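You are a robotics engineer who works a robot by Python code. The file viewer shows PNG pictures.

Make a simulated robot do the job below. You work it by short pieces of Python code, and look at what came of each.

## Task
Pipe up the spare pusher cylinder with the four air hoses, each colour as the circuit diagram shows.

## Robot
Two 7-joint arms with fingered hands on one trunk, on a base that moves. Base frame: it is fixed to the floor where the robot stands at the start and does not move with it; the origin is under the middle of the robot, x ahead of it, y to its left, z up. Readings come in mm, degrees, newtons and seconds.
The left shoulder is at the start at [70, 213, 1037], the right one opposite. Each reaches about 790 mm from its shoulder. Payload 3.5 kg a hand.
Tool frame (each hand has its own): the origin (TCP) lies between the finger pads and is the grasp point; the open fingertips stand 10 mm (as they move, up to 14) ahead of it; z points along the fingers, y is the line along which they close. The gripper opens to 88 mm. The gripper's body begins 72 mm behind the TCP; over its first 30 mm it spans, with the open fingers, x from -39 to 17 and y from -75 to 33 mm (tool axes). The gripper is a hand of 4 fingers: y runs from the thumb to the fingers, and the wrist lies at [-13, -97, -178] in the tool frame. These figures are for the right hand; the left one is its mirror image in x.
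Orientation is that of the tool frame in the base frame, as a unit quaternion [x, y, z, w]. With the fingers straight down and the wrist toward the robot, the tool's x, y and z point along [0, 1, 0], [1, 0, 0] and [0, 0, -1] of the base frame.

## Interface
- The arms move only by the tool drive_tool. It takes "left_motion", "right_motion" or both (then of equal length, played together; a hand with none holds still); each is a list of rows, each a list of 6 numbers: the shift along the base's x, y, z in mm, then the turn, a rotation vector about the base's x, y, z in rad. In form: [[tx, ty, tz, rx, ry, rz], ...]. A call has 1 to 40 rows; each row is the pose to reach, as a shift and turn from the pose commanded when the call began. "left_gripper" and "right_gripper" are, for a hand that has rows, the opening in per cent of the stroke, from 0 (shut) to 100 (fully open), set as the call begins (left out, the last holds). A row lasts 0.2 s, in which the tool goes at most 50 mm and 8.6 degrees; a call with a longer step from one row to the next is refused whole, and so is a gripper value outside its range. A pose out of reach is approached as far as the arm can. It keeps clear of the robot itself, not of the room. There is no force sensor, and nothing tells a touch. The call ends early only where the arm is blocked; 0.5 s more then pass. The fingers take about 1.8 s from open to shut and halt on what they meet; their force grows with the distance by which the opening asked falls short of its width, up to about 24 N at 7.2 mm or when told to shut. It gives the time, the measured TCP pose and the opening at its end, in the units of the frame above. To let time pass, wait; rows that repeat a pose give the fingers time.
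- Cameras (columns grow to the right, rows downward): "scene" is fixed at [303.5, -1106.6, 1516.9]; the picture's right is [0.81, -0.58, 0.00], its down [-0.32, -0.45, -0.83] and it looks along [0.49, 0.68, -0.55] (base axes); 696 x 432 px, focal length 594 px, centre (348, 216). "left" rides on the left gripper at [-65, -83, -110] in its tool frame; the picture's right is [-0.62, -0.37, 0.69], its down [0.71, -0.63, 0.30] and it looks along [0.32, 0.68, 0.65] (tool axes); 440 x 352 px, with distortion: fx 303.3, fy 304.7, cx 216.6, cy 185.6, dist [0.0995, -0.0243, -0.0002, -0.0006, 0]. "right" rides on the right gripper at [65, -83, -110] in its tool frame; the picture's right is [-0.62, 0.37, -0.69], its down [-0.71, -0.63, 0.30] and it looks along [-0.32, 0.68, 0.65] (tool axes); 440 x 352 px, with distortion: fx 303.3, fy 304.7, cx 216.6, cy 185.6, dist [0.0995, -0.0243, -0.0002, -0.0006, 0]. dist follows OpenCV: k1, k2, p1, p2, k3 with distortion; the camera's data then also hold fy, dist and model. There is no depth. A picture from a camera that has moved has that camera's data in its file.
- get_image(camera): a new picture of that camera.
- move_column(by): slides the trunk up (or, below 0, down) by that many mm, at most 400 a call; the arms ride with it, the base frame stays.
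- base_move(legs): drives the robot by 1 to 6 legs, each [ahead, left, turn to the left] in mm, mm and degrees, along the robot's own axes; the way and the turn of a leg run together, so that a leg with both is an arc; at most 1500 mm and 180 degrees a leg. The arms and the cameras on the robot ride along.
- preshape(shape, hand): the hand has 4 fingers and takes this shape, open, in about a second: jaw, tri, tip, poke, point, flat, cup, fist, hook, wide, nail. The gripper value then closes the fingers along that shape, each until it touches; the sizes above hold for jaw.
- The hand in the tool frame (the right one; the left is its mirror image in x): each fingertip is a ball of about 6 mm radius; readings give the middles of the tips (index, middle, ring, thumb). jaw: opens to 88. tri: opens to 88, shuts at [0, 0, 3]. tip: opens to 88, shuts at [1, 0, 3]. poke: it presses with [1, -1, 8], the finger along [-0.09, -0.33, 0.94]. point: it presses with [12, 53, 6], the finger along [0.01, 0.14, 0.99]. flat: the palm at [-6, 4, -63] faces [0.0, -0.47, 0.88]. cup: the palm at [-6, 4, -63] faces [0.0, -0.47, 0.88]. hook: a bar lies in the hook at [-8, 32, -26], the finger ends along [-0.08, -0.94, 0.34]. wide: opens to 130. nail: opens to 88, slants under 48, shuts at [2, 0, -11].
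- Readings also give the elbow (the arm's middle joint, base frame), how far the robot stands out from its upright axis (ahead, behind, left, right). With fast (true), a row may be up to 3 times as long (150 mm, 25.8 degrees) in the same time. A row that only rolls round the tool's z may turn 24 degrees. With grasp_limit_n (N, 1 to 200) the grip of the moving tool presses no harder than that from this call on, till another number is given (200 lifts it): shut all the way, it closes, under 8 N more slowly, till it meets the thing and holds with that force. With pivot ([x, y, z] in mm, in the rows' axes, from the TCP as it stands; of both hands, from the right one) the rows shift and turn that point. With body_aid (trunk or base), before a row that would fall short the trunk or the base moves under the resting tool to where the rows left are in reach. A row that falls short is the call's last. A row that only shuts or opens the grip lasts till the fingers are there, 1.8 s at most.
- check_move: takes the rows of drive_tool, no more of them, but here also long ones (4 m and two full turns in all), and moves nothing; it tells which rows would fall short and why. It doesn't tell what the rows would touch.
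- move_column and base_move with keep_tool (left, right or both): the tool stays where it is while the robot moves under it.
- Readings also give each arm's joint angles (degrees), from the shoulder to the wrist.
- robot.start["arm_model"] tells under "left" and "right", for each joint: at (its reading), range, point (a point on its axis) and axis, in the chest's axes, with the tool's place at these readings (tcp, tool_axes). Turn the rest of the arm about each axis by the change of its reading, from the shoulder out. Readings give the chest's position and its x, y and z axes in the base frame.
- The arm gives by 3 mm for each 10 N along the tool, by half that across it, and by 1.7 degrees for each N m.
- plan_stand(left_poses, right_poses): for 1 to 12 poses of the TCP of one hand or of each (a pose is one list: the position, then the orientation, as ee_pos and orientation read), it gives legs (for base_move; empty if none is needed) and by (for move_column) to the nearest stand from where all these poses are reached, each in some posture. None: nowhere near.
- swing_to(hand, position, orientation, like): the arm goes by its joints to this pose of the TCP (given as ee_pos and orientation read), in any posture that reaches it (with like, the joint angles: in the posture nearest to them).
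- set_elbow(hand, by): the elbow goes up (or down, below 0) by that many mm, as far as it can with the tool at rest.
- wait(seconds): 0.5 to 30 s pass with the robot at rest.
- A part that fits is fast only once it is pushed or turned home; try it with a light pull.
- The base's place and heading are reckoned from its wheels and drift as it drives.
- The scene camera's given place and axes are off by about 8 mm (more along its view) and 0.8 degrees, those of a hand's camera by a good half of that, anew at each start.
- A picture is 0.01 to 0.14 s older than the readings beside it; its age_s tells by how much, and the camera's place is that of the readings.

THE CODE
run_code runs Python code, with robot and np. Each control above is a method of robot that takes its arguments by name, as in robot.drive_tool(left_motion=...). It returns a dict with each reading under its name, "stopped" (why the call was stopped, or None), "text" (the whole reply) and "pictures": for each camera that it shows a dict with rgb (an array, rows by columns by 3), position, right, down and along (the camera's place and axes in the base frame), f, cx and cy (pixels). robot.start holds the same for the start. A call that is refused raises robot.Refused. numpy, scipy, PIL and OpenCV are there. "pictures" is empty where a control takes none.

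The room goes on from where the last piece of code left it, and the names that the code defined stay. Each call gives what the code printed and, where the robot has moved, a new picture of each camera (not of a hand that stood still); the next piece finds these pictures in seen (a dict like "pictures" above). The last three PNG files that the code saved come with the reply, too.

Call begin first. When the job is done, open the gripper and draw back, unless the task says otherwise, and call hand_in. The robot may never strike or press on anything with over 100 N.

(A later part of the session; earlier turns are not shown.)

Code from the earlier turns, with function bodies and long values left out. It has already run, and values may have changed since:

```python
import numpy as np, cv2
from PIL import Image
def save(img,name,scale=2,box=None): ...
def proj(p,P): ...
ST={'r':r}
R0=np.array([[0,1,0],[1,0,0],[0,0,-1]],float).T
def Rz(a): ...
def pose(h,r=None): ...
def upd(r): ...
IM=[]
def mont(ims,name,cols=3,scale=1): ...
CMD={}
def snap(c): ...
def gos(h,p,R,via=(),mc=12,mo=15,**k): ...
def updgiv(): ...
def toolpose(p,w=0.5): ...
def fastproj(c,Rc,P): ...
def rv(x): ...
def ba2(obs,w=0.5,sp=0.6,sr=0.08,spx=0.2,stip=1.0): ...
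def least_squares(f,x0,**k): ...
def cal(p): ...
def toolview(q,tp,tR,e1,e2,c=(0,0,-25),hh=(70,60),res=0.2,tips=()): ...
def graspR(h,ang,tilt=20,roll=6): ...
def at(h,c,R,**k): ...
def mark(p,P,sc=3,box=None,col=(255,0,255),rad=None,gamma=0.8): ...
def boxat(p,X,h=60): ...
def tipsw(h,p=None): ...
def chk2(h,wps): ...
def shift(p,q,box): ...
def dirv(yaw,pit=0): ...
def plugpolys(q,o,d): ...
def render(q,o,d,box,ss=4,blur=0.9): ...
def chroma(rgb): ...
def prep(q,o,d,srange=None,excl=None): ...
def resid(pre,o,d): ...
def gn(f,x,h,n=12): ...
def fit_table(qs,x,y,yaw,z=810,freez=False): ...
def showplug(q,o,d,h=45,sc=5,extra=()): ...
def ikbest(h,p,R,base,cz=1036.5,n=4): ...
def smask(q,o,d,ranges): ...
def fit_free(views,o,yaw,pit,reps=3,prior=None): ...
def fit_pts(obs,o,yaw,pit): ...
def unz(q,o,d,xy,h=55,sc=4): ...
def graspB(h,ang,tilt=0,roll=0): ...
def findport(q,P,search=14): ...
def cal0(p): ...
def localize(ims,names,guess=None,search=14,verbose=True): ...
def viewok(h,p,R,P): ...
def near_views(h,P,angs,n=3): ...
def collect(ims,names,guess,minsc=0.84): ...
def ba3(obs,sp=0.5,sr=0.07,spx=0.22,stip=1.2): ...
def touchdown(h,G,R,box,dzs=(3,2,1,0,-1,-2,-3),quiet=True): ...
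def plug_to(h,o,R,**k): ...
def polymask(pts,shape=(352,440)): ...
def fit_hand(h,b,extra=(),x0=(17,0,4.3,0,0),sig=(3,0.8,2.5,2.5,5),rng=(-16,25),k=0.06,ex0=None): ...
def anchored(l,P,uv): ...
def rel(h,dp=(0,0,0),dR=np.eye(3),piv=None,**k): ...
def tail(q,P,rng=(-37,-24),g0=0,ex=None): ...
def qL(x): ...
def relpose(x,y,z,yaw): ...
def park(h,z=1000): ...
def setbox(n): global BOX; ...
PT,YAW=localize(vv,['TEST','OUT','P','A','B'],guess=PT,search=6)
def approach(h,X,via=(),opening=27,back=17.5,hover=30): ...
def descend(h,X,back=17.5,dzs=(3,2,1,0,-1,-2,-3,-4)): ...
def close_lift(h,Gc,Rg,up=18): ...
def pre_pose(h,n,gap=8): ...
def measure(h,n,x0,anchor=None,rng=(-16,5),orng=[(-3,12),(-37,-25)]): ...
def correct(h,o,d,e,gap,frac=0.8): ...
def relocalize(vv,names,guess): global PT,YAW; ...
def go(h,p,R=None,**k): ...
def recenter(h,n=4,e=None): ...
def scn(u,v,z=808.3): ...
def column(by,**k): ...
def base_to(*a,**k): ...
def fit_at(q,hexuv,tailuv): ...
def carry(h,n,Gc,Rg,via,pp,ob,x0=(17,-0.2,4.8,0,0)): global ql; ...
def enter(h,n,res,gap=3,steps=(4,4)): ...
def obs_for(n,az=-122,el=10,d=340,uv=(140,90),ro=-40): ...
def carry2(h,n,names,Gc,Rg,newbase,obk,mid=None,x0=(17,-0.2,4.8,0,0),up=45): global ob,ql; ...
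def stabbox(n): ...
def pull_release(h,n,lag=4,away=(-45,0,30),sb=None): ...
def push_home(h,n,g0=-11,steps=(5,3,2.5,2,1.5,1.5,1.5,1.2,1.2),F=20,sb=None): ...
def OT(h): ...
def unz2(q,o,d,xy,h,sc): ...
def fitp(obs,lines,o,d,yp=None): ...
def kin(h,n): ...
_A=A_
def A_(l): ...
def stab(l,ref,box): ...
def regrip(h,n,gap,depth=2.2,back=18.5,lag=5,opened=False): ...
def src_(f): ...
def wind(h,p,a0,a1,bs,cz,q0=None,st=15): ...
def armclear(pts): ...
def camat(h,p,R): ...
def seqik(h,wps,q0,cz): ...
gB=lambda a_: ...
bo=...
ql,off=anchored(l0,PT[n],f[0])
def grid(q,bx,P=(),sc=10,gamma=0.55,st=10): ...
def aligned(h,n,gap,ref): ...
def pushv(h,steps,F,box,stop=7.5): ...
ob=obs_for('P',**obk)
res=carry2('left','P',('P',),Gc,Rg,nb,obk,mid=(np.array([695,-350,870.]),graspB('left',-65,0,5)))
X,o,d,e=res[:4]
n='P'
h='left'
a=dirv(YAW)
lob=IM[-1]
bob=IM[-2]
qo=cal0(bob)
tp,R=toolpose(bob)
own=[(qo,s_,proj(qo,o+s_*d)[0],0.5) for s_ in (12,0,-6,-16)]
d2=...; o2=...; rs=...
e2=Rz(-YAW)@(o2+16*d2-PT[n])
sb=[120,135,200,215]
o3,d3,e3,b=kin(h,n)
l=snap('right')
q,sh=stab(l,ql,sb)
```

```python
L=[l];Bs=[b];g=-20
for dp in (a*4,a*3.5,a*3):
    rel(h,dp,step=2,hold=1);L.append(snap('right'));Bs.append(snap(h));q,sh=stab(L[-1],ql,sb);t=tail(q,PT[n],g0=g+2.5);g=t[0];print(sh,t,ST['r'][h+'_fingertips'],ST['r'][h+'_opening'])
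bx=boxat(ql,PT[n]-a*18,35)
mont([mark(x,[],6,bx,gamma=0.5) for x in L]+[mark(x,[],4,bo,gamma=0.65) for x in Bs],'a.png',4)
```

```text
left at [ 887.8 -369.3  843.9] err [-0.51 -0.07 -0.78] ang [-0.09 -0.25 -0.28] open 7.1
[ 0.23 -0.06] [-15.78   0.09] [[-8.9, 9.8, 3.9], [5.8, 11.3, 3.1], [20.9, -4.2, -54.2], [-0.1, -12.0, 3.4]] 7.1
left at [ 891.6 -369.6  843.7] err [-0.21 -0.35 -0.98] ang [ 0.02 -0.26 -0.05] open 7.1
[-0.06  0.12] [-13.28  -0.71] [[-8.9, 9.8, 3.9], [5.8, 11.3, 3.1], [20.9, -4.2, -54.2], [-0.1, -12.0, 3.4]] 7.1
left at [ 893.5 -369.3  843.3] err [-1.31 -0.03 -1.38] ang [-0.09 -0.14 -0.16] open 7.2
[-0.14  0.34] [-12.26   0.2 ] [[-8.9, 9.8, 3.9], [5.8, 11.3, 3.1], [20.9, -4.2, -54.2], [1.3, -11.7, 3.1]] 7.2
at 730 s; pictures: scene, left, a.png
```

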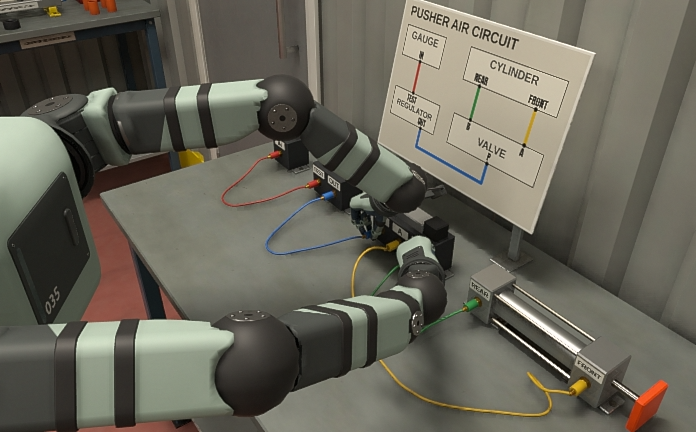

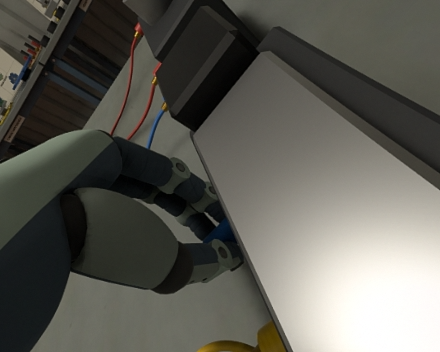

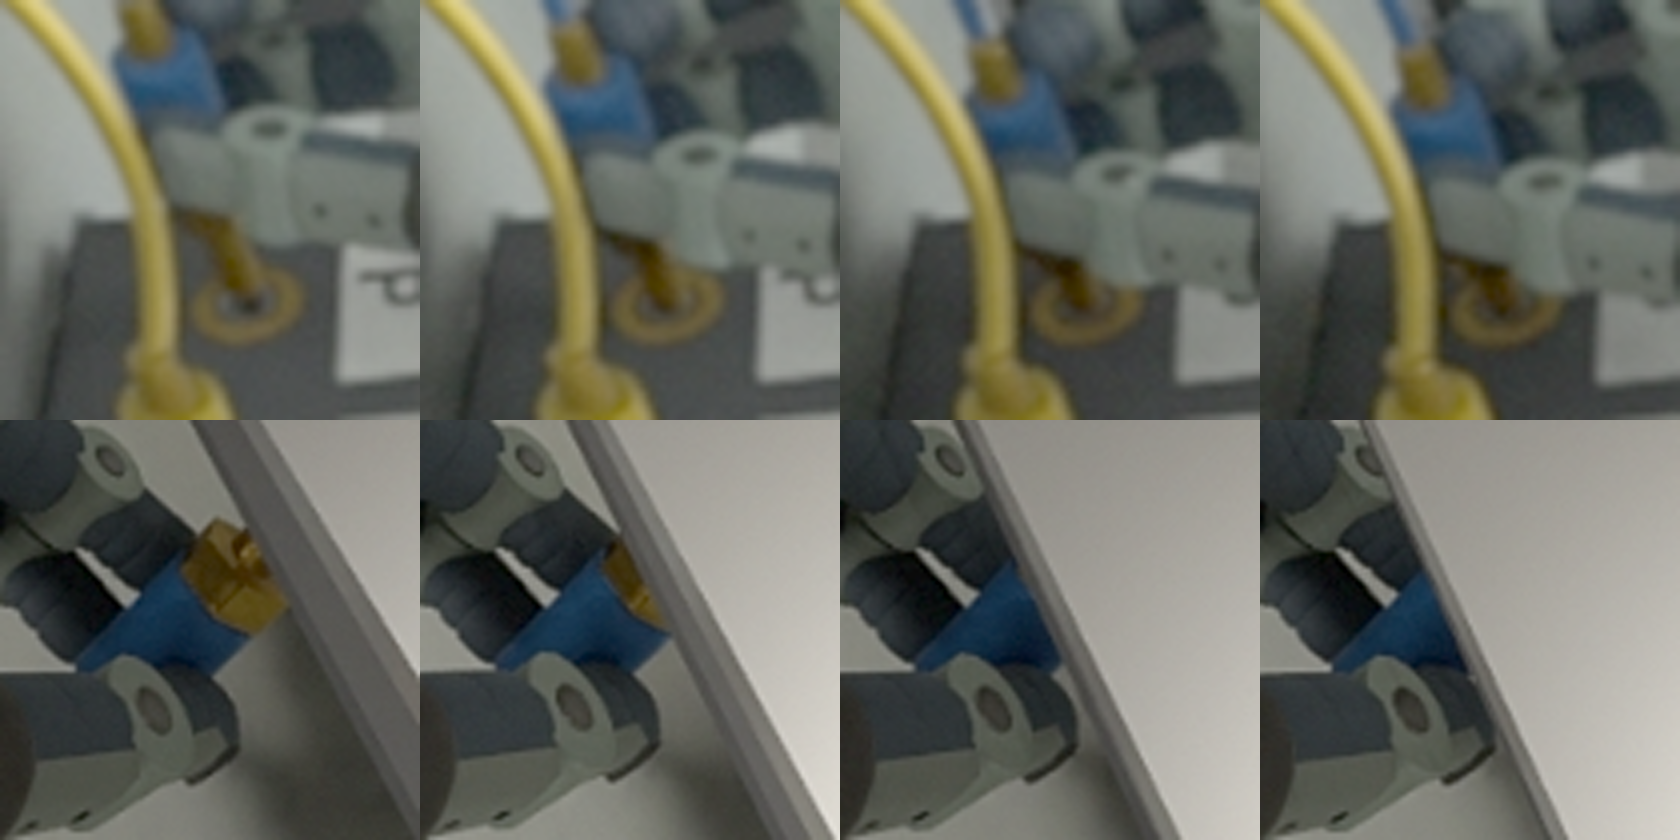

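```python
rel(h,[0,-0.5,0],quiet=True)
ims=push_home(h,n,g0=-12.2,steps=(3,3,2.5),F=12,sb=sb)
mont(ims+[mark(IM[-1],[],6,bx,gamma=0.5)],'a.png',4);print(pose(h)[0],CMD[h][0])
```

```text
step 3 gap [-9.22 -0.54] shift [0.06 0.06] lag 2.5 7.5 [[-7.3, 10.4, 3.0], [8.5, 10.9, 2.4]]
step 3 gap [-7.2   0.36] shift [-0.68  0.32] lag 2.1 7.4 [[-7.3, 10.4, 3.0], [8.5, 10.9, 2.4]]
step 2.5 gap [-6.18  0.99] shift [-0.67  0.69] lag 4.1 7.4 [[-7.3, 10.4, 3.0], [8.5, 10.9, 2.4]]
[ 899.2 -370.5  845. ] [ 903.31 -369.82  844.68]
at 734 s; pictures: scene, left, a.png
```

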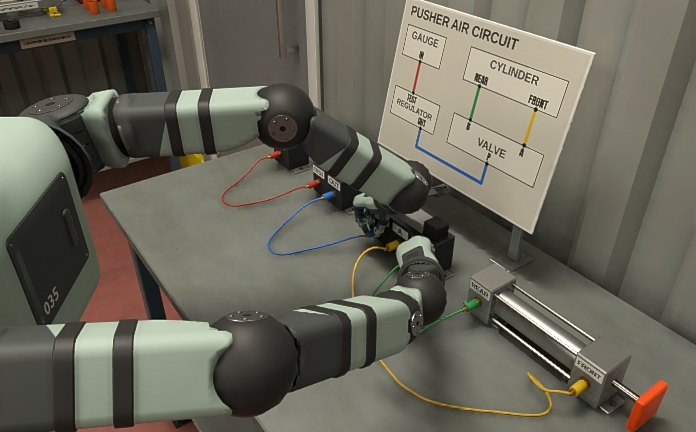

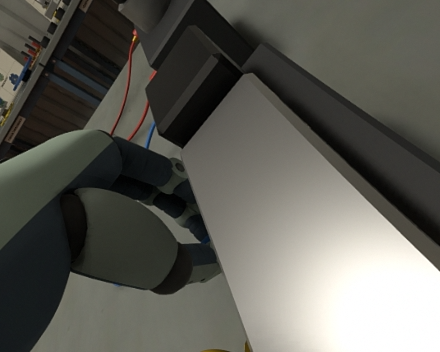

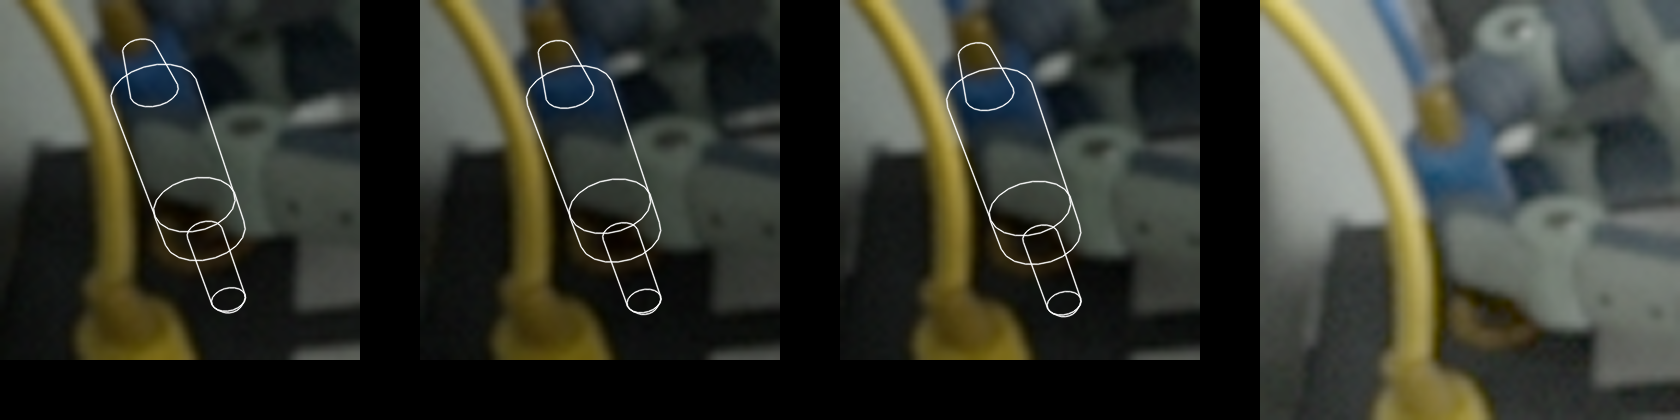

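```python
g,ims=regrip(h,n,-6,lag=4)
mont(ims+[mark(IM[-1],[],6,bx,gamma=0.5)],'a.png',4);print(pose(h)[0],CMD[h][0],tail(A_(IM[-1]),PT[n],g0=g))
```

```text
released gap [-6.3   0.09]
left at [ 895.3 -368.8  839.3] err [-0.81  0.87 -2.42] ang [ 0.22 -0.28 -0.17] open 22.9
left at [ 895.1 -368.9  839.3] err [-1.01  0.77 -2.42] ang [ 0.22 -0.28 -0.06] open 10.4
[[-7.1, 10.5, 2.5], [6.5, 9.7, 3.4], [21.5, -6.2, -50.6], [0.1, -12.8, 2.6]]
[ 895.1 -368.9  839.3] [ 896.11 -369.67  841.72] [-6.14  0.37]
at 739 s; pictures: scene, left, a.png
```

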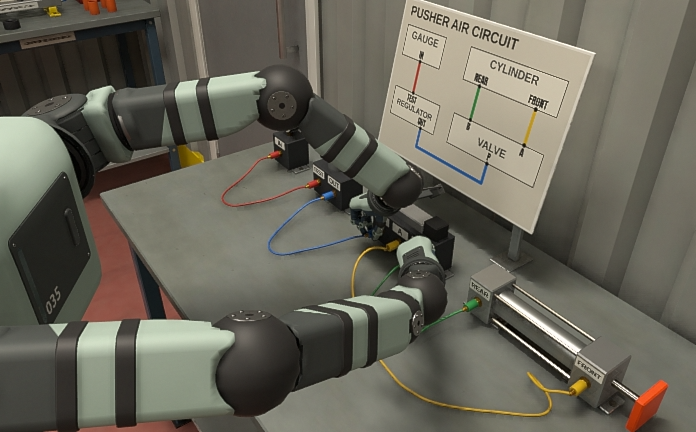

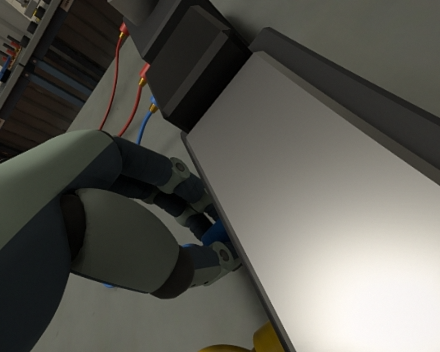

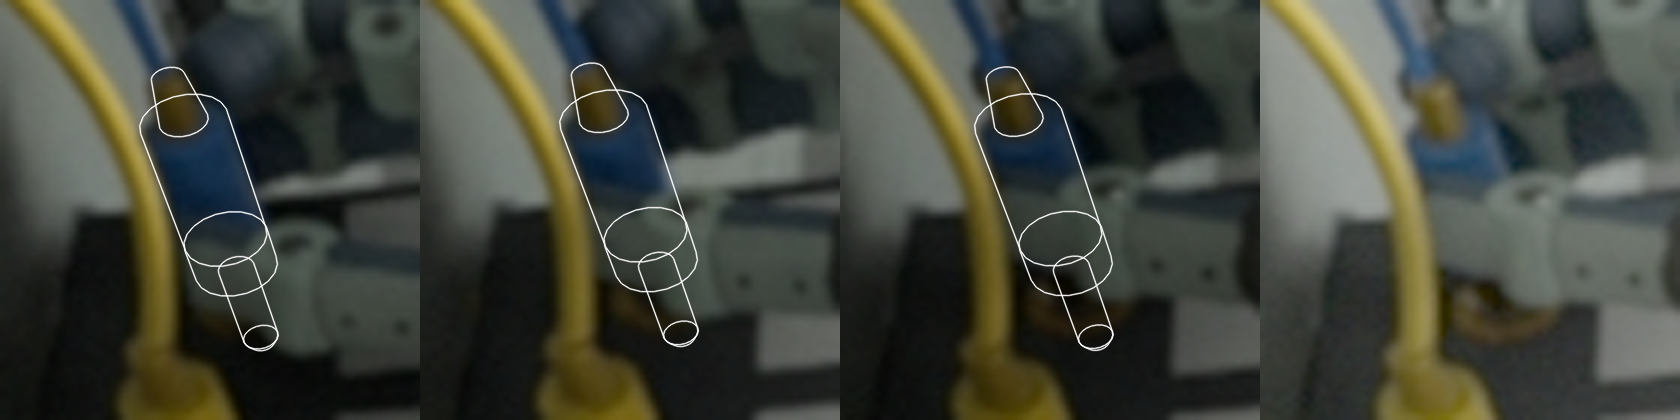

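```python
ims=push_home(h,n,g0=-6.1,steps=(3,2.5,2,1.5,1.5,1.3,1.2,1.2),F=20,sb=sb)
mont(ims,'a.png',4);print(pose(h)[0],CMD[h][0])
```

```text
step 3 gap [-6.33  0.93] shift [-0.24  0.39] lag 3.1 8.2 [[-5.8, 9.1, 2.9], [8.2, 8.9, 2.3]]
step 2.5 gap [-6.29  0.99] shift [-0.44  0.74] lag 5.1 8.3 [[-5.8, 9.1, 2.9], [8.1, 10.2, 2.9]]
step 2 gap [-6.25  1.23] shift [-0.54  0.8 ] lag 6.6 8.3 [[-5.8, 9.1, 2.9], [8.1, 10.2, 2.9]]
step 1.5 gap [-5.57  0.8 ] shift [-0.79  0.79] lag 5.8 8.2 [[-5.8, 9.1, 2.9], [6.3, 9.5, 2.9]]
step 1.5 gap [-2.24  0.79] shift [-0.19  0.39] lag 4.6 8.2 [[-5.8, 9.1, 2.9], [6.3, 9.5, 2.9]]
step 1.3 gap [-1.47  0.84] shift [-0.65  0.62] lag 5.4 8.0 [[-5.8, 9.1, 2.9], [6.3, 9.5, 2.9]]
step 1.2 gap [-1.16  0.73] shift [-0.93  0.72] lag 6.5 7.9 [[-5.8, 9.1, 2.9], [6.3, 9.5, 2.9]]
[ 902.6 -368.7  839.5] [ 909.11 -369.75  841.72]
at 744 s; pictures: scene, left, a.png
```

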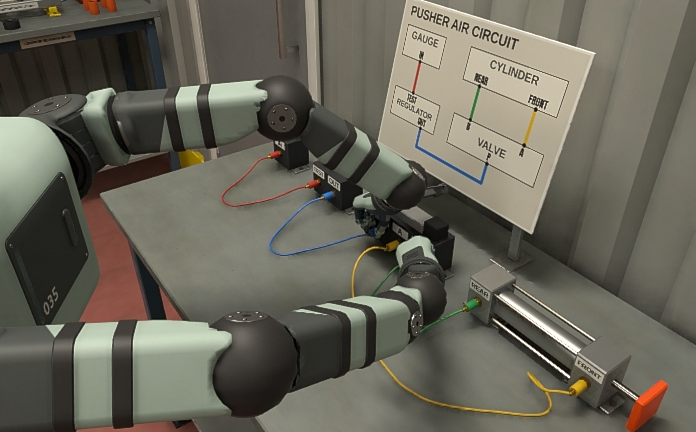

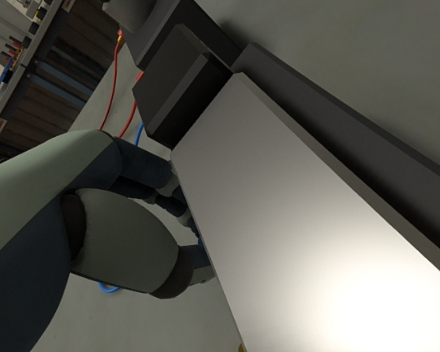

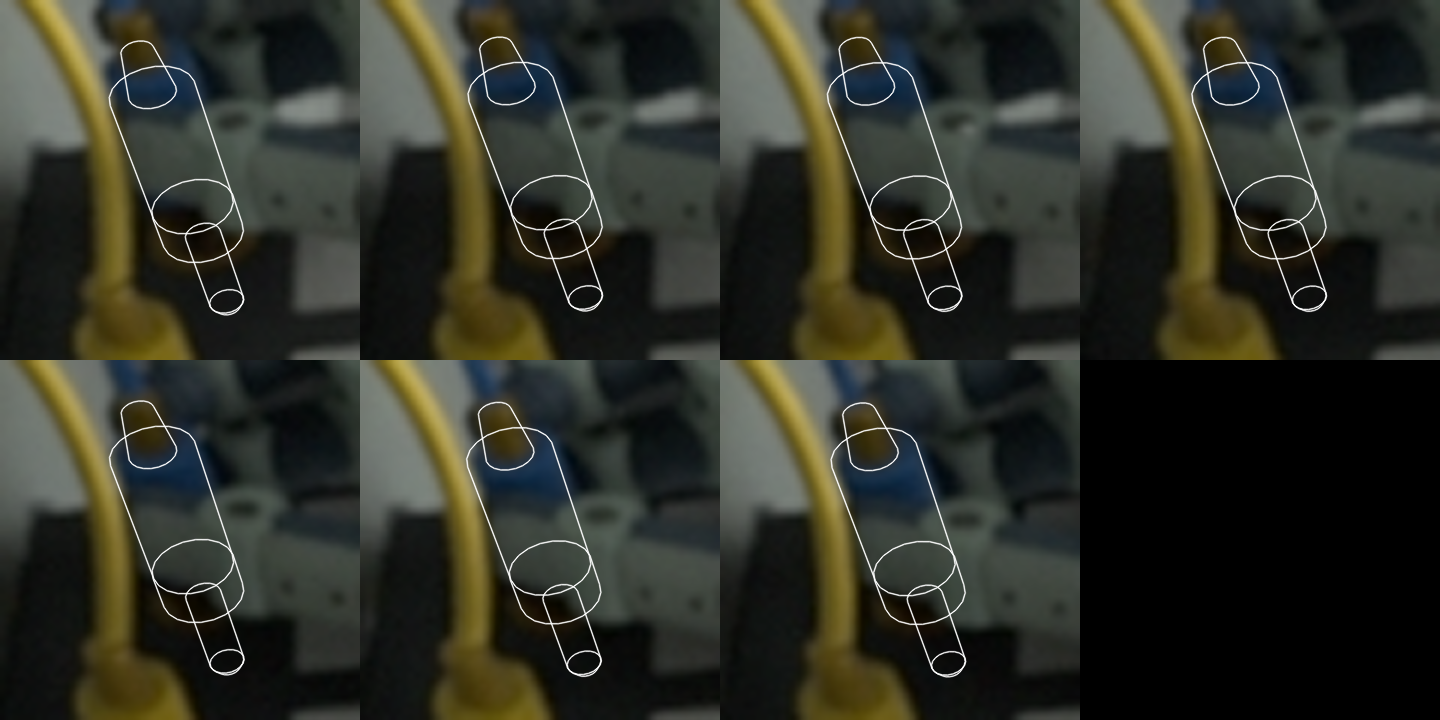

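```python
ims2=pull_release(h,n,lag=6.5,sb=sb)
mont(ims2+[mark(IM[-1],[],6,bx,gamma=0.5)],'a.png',4)
```

```text
relaxed [-0.65  0.53] lag 0.2
pulled [-0.64  0.92] lag 0.0 9.1
free [-0.33  0.66]
at 750 s; pictures: scene, left, a.png
```

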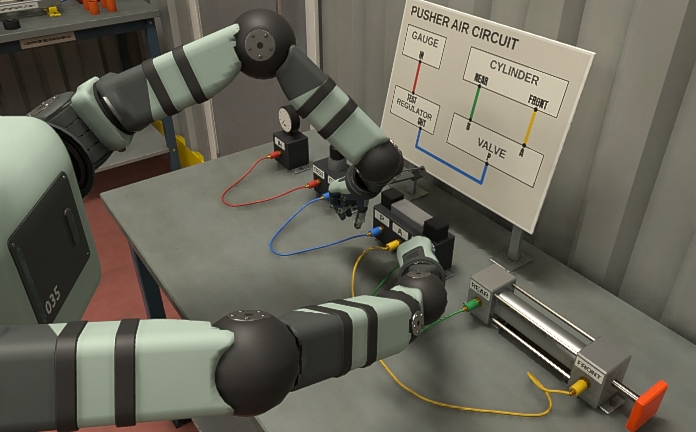

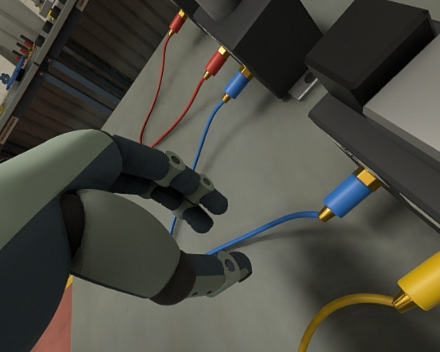

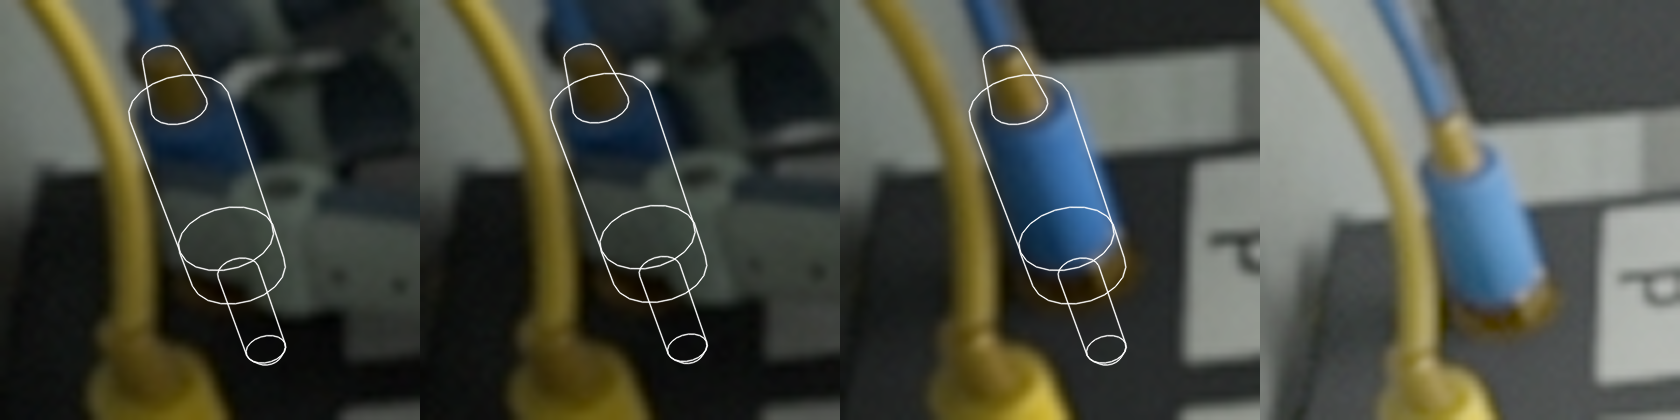

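```python
gos('right',ob[0]+[-110,-60,60],ob[1],step=40,astep=8,quiet=True)
gos('right',*relpose(470,-300,1080,0),via=[(np.array([620,-780,1060.]),Rz(10)@R0)],step=45,astep=8,quiet=True)
def side(nm,dy=15,x=836,z=890):
    gos('left',np.array([x,PT[nm][1]+dy,z]),graspB('left',0,2,5),step=35,astep=8,hold=2,quiet=True,mc=5);return snap('left')
def crop(s,nm):
    q=cal0(s);im=mark(q,[],7,boxat(q,PT[nm]-dirv(YAW)*12,30),gamma=0.55);cv2.putText(im,nm,(8,24),0,0.8,(255,255,255),2);return im
CH={}
for nm in ('B','A','P'):
    s_=side(nm,dy=0);CH[nm]=crop(s_,nm)
mont([CH[k_] for k_ in ('P','A','B')],'a.png',3)
```

```text
at 760 s; pictures: scene, right, left, a.png
```

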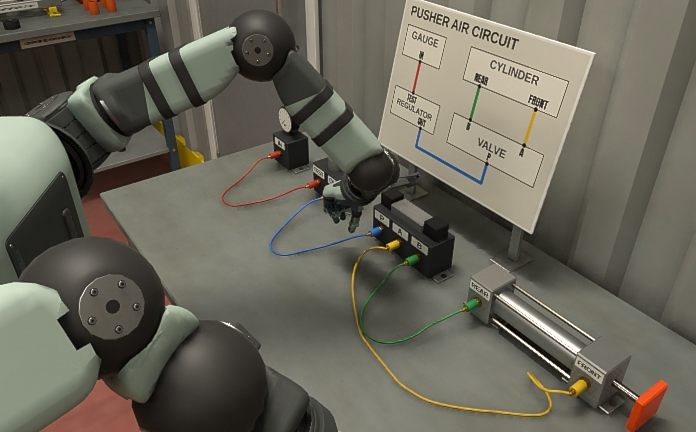

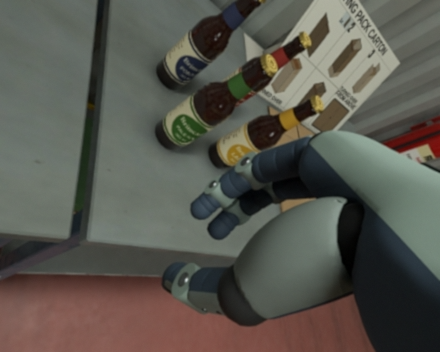

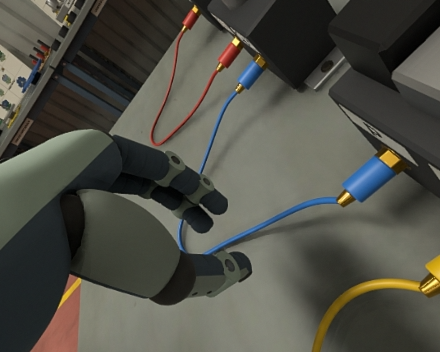

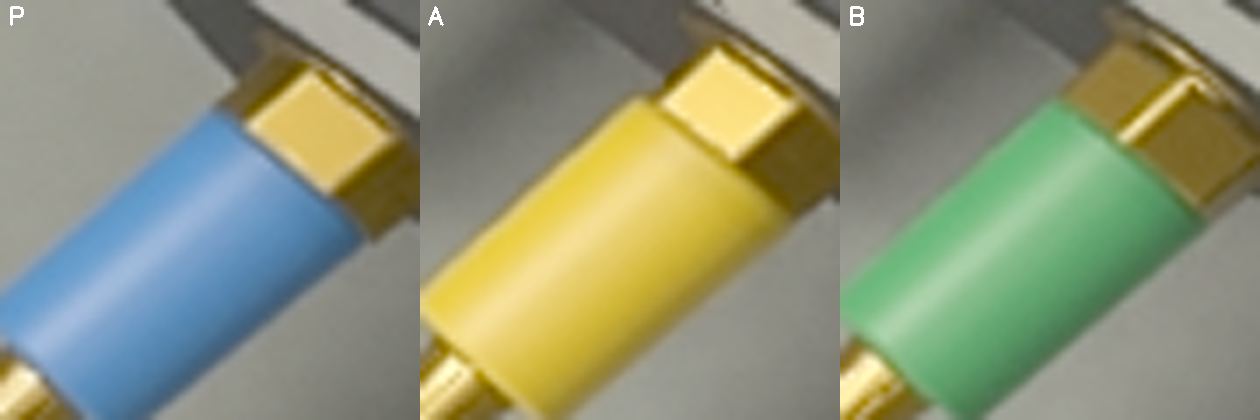

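```python
gos('left',np.array([810,-371,920.]),graspB('left',0,2,5),step=35,quiet=True)
base_to(240,-150,-35)
for nm in ('OUT','TEST','IN'):
    s_=side(nm,dy=0,x=832);q=cal0(s_);im=mark(q,[],6,boxat(q,PT[nm]-dirv(YAW)*6,36),gamma=0.55);cv2.putText(im,nm,(8,24),0,0.8,(255,255,255),2);CH[nm]=im
mont([CH[k_] for k_ in ('IN','TEST','OUT')],'a.png',3)
```

```text
right cmd-vs-read [1.36 1.39 0.7 ] [-0.2  -0.11  0.02]
left cmd-vs-read [-0.19  1.38  0.8 ] [ 0.27 -0.29  0.06]
base [246.9, -148.3, -35.1] [568.0, 265.0, 402.0, 535.0]
at 769 s; pictures: scene, right, left, a.png
```

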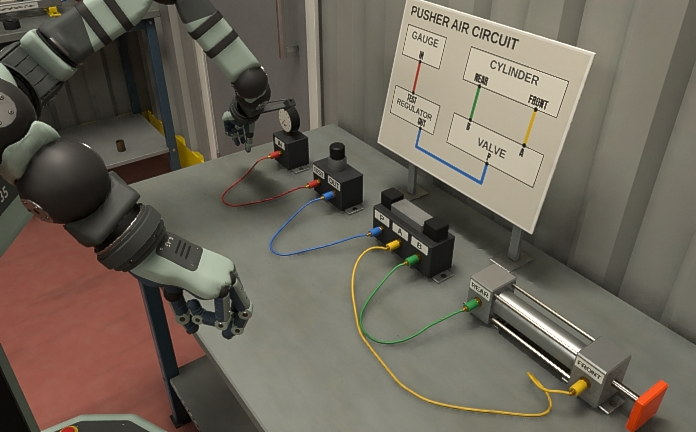

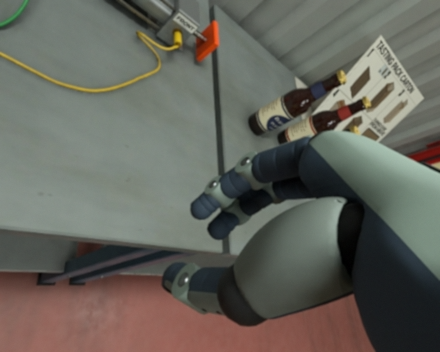

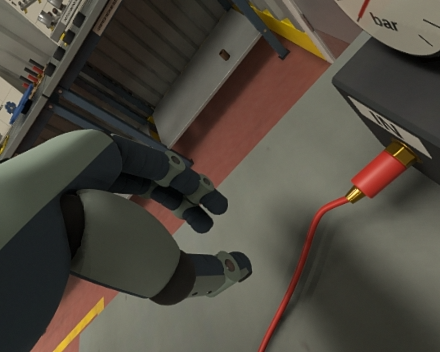

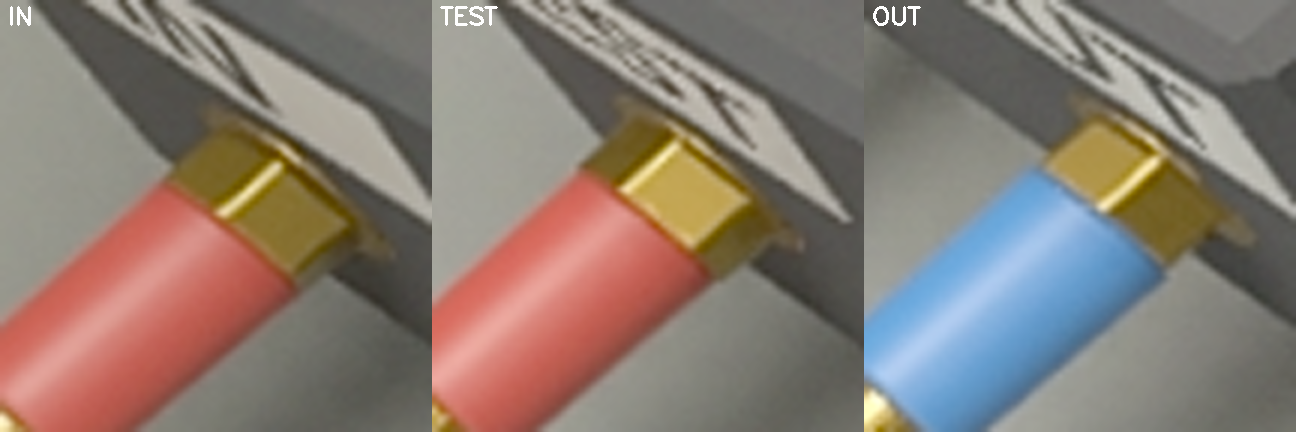

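```python
gos('left',np.array([800,-90,930.]),graspB('left',0,2,5),step=35,quiet=True)
base_to(235,-790,-35)
for nm in ('REAR','FRONT'):
    s_=side(nm,dy=0,x=828,z=895);q=cal0(s_);im=mark(q,[],6,boxat(q,PT[nm]-dirv(YAW)*8,42),gamma=0.65);cv2.putText(im,nm,(8,24),0,0.8,(255,255,255),2);CH[nm]=im
mont([CH[k_] for k_ in ('REAR','FRONT')],'a.png',2);vc1=s_
```

```text
right cmd-vs-read [ 2.21 -2.06 -2.55] [0.26 0.   0.15]
left cmd-vs-read [-0.24  0.47  0.6 ] [ 0.06 -0.15  0.08]
base [219.1, -801.0, -35.9] [557.0, 265.0, 408.0, 537.0]
at 779 s; pictures: scene, right, left, a.png
```

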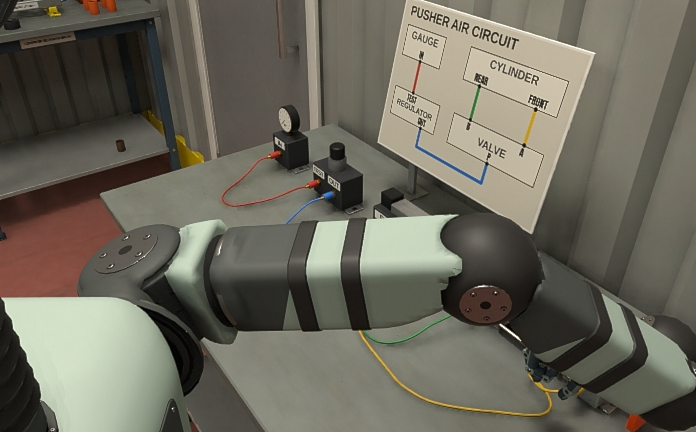

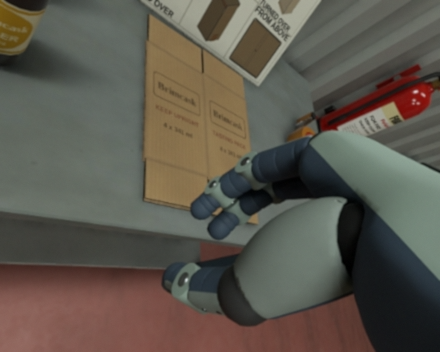

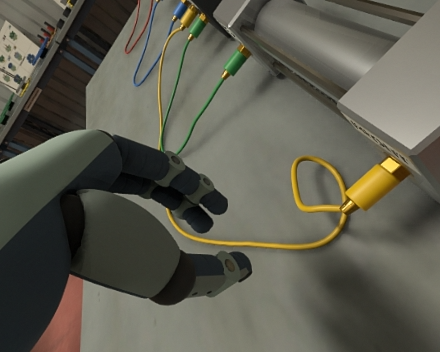

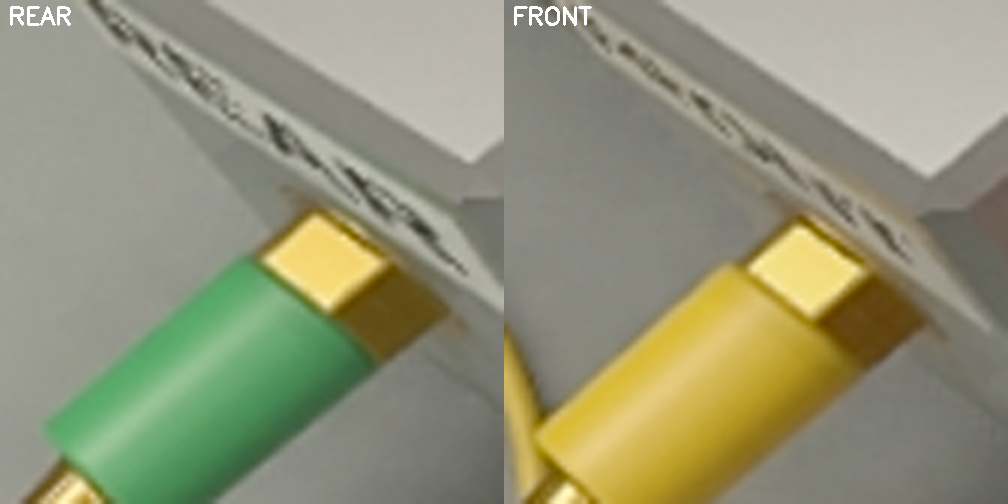

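```python
gos('left',np.array([780,-760,980.]),graspB('left',-50,0,0),step=35,astep=8,quiet=True)
base_to(-20,-600,-35)
gos('left',*relpose(480,300,1080,0),step=40,astep=8,quiet=True,grip=100,grasp_limit_n=200,hold=3)
rel('right',[0,0,0],grip=100,grasp_limit_n=200,hold=6,quiet=True)
upd(robot.wait(seconds=3))
s=snap('scene');save(s['rgb'],'a.png',2)
print(ST['r']['left_ee_pos'],ST['r']['right_ee_pos'],ST['r']['left_opening'],ST['r']['right_opening'])
s0=robot.start['pictures']['scene']['rgb'] if 'scene' in robot.start.get('pictures',{}) else None
if s0 is not None: save(s0,'b.png',2)
```

```text
right cmd-vs-read [-2.54 -2.75  0.92] [-0.03  0.05 -0.42]
left cmd-vs-read [ 1.91 -5.29 -0.  ] [ 0.06 -0.15 -0.19]
base [-26.9, -596.0, -35.0] [518.0, 265.0, 411.0, 536.0]
[538.4, -628.0, 1080.7] [180.1, -1111.0, 1080.0] 87.1 87.5
at 793 s; pictures: scene, right, left, a.png, b.png
```

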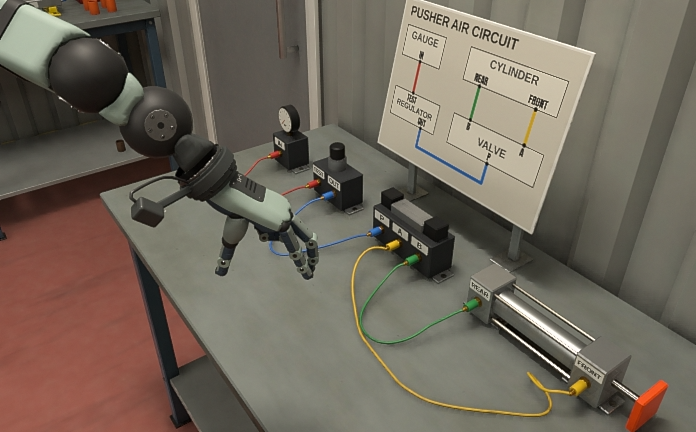

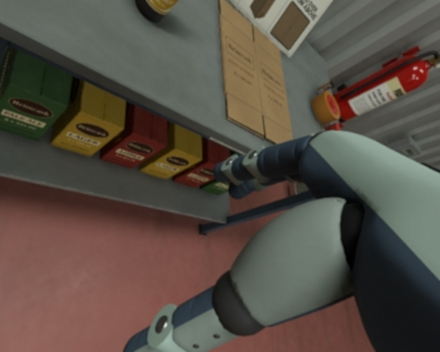

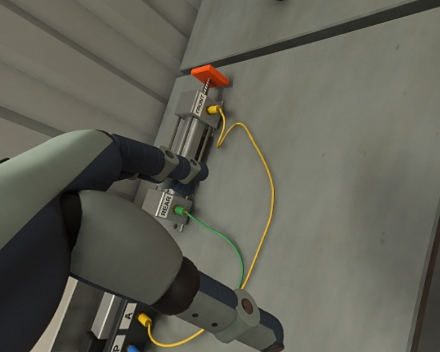

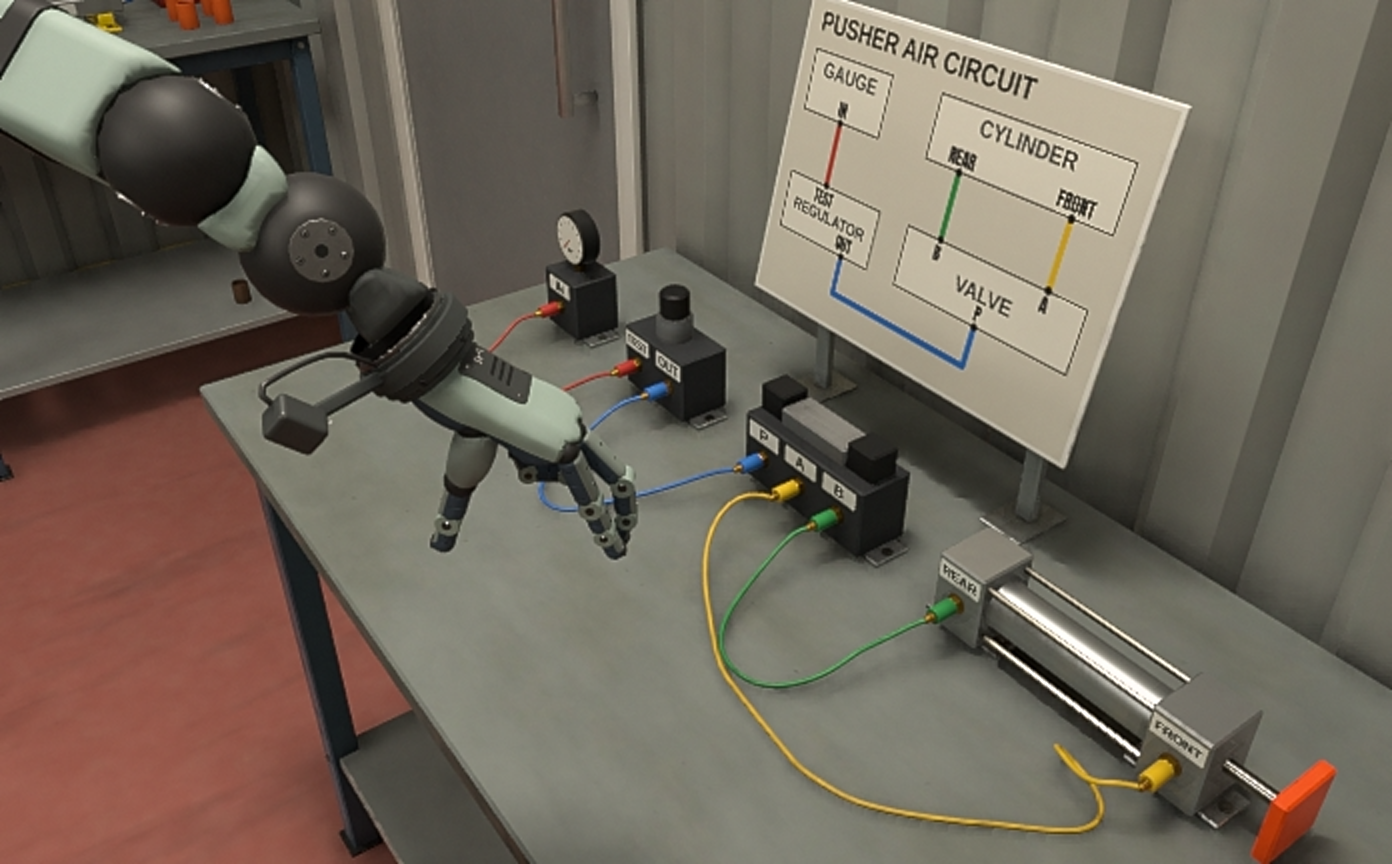

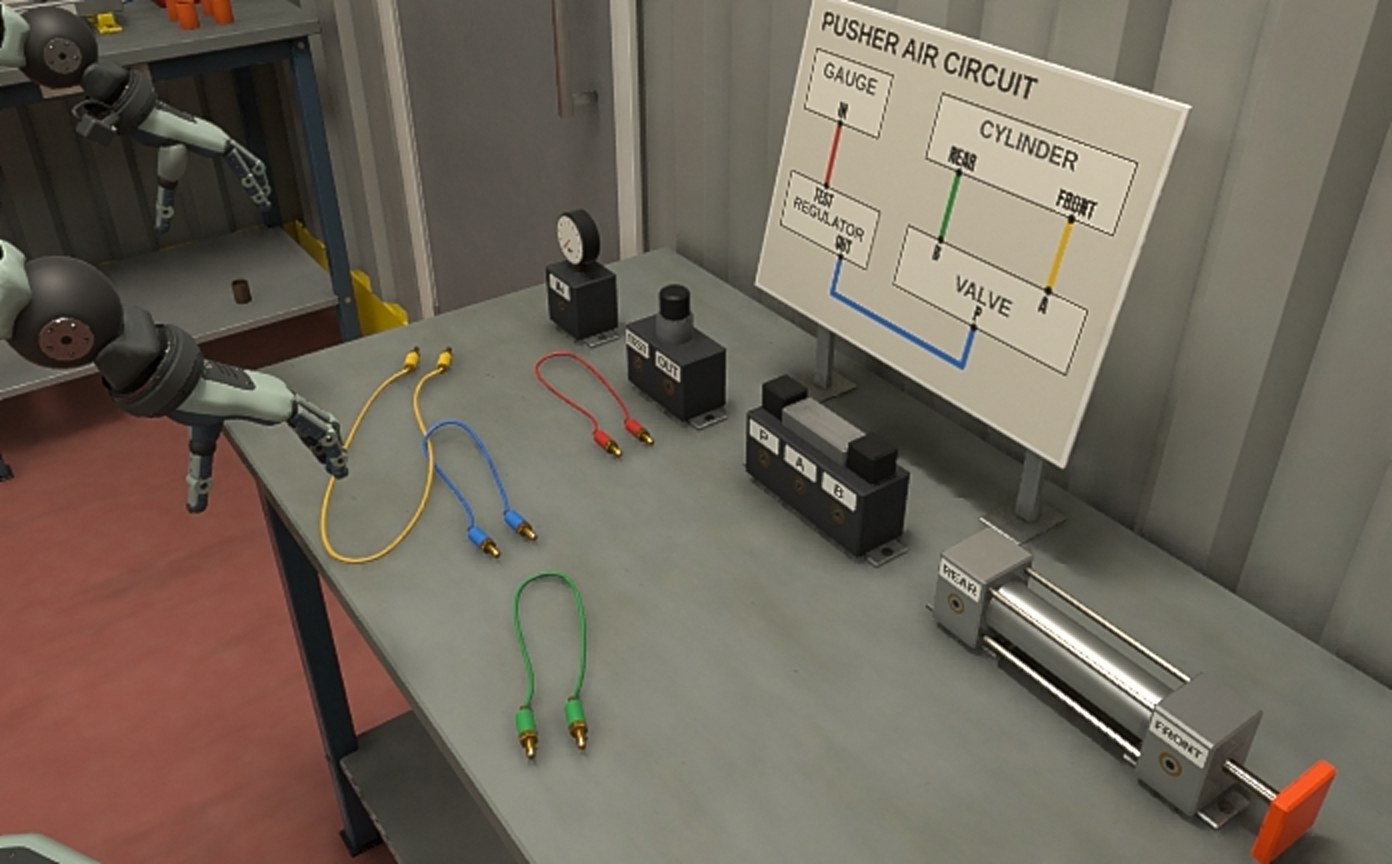

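Request:
hand_in()

```text
Handed in.
```

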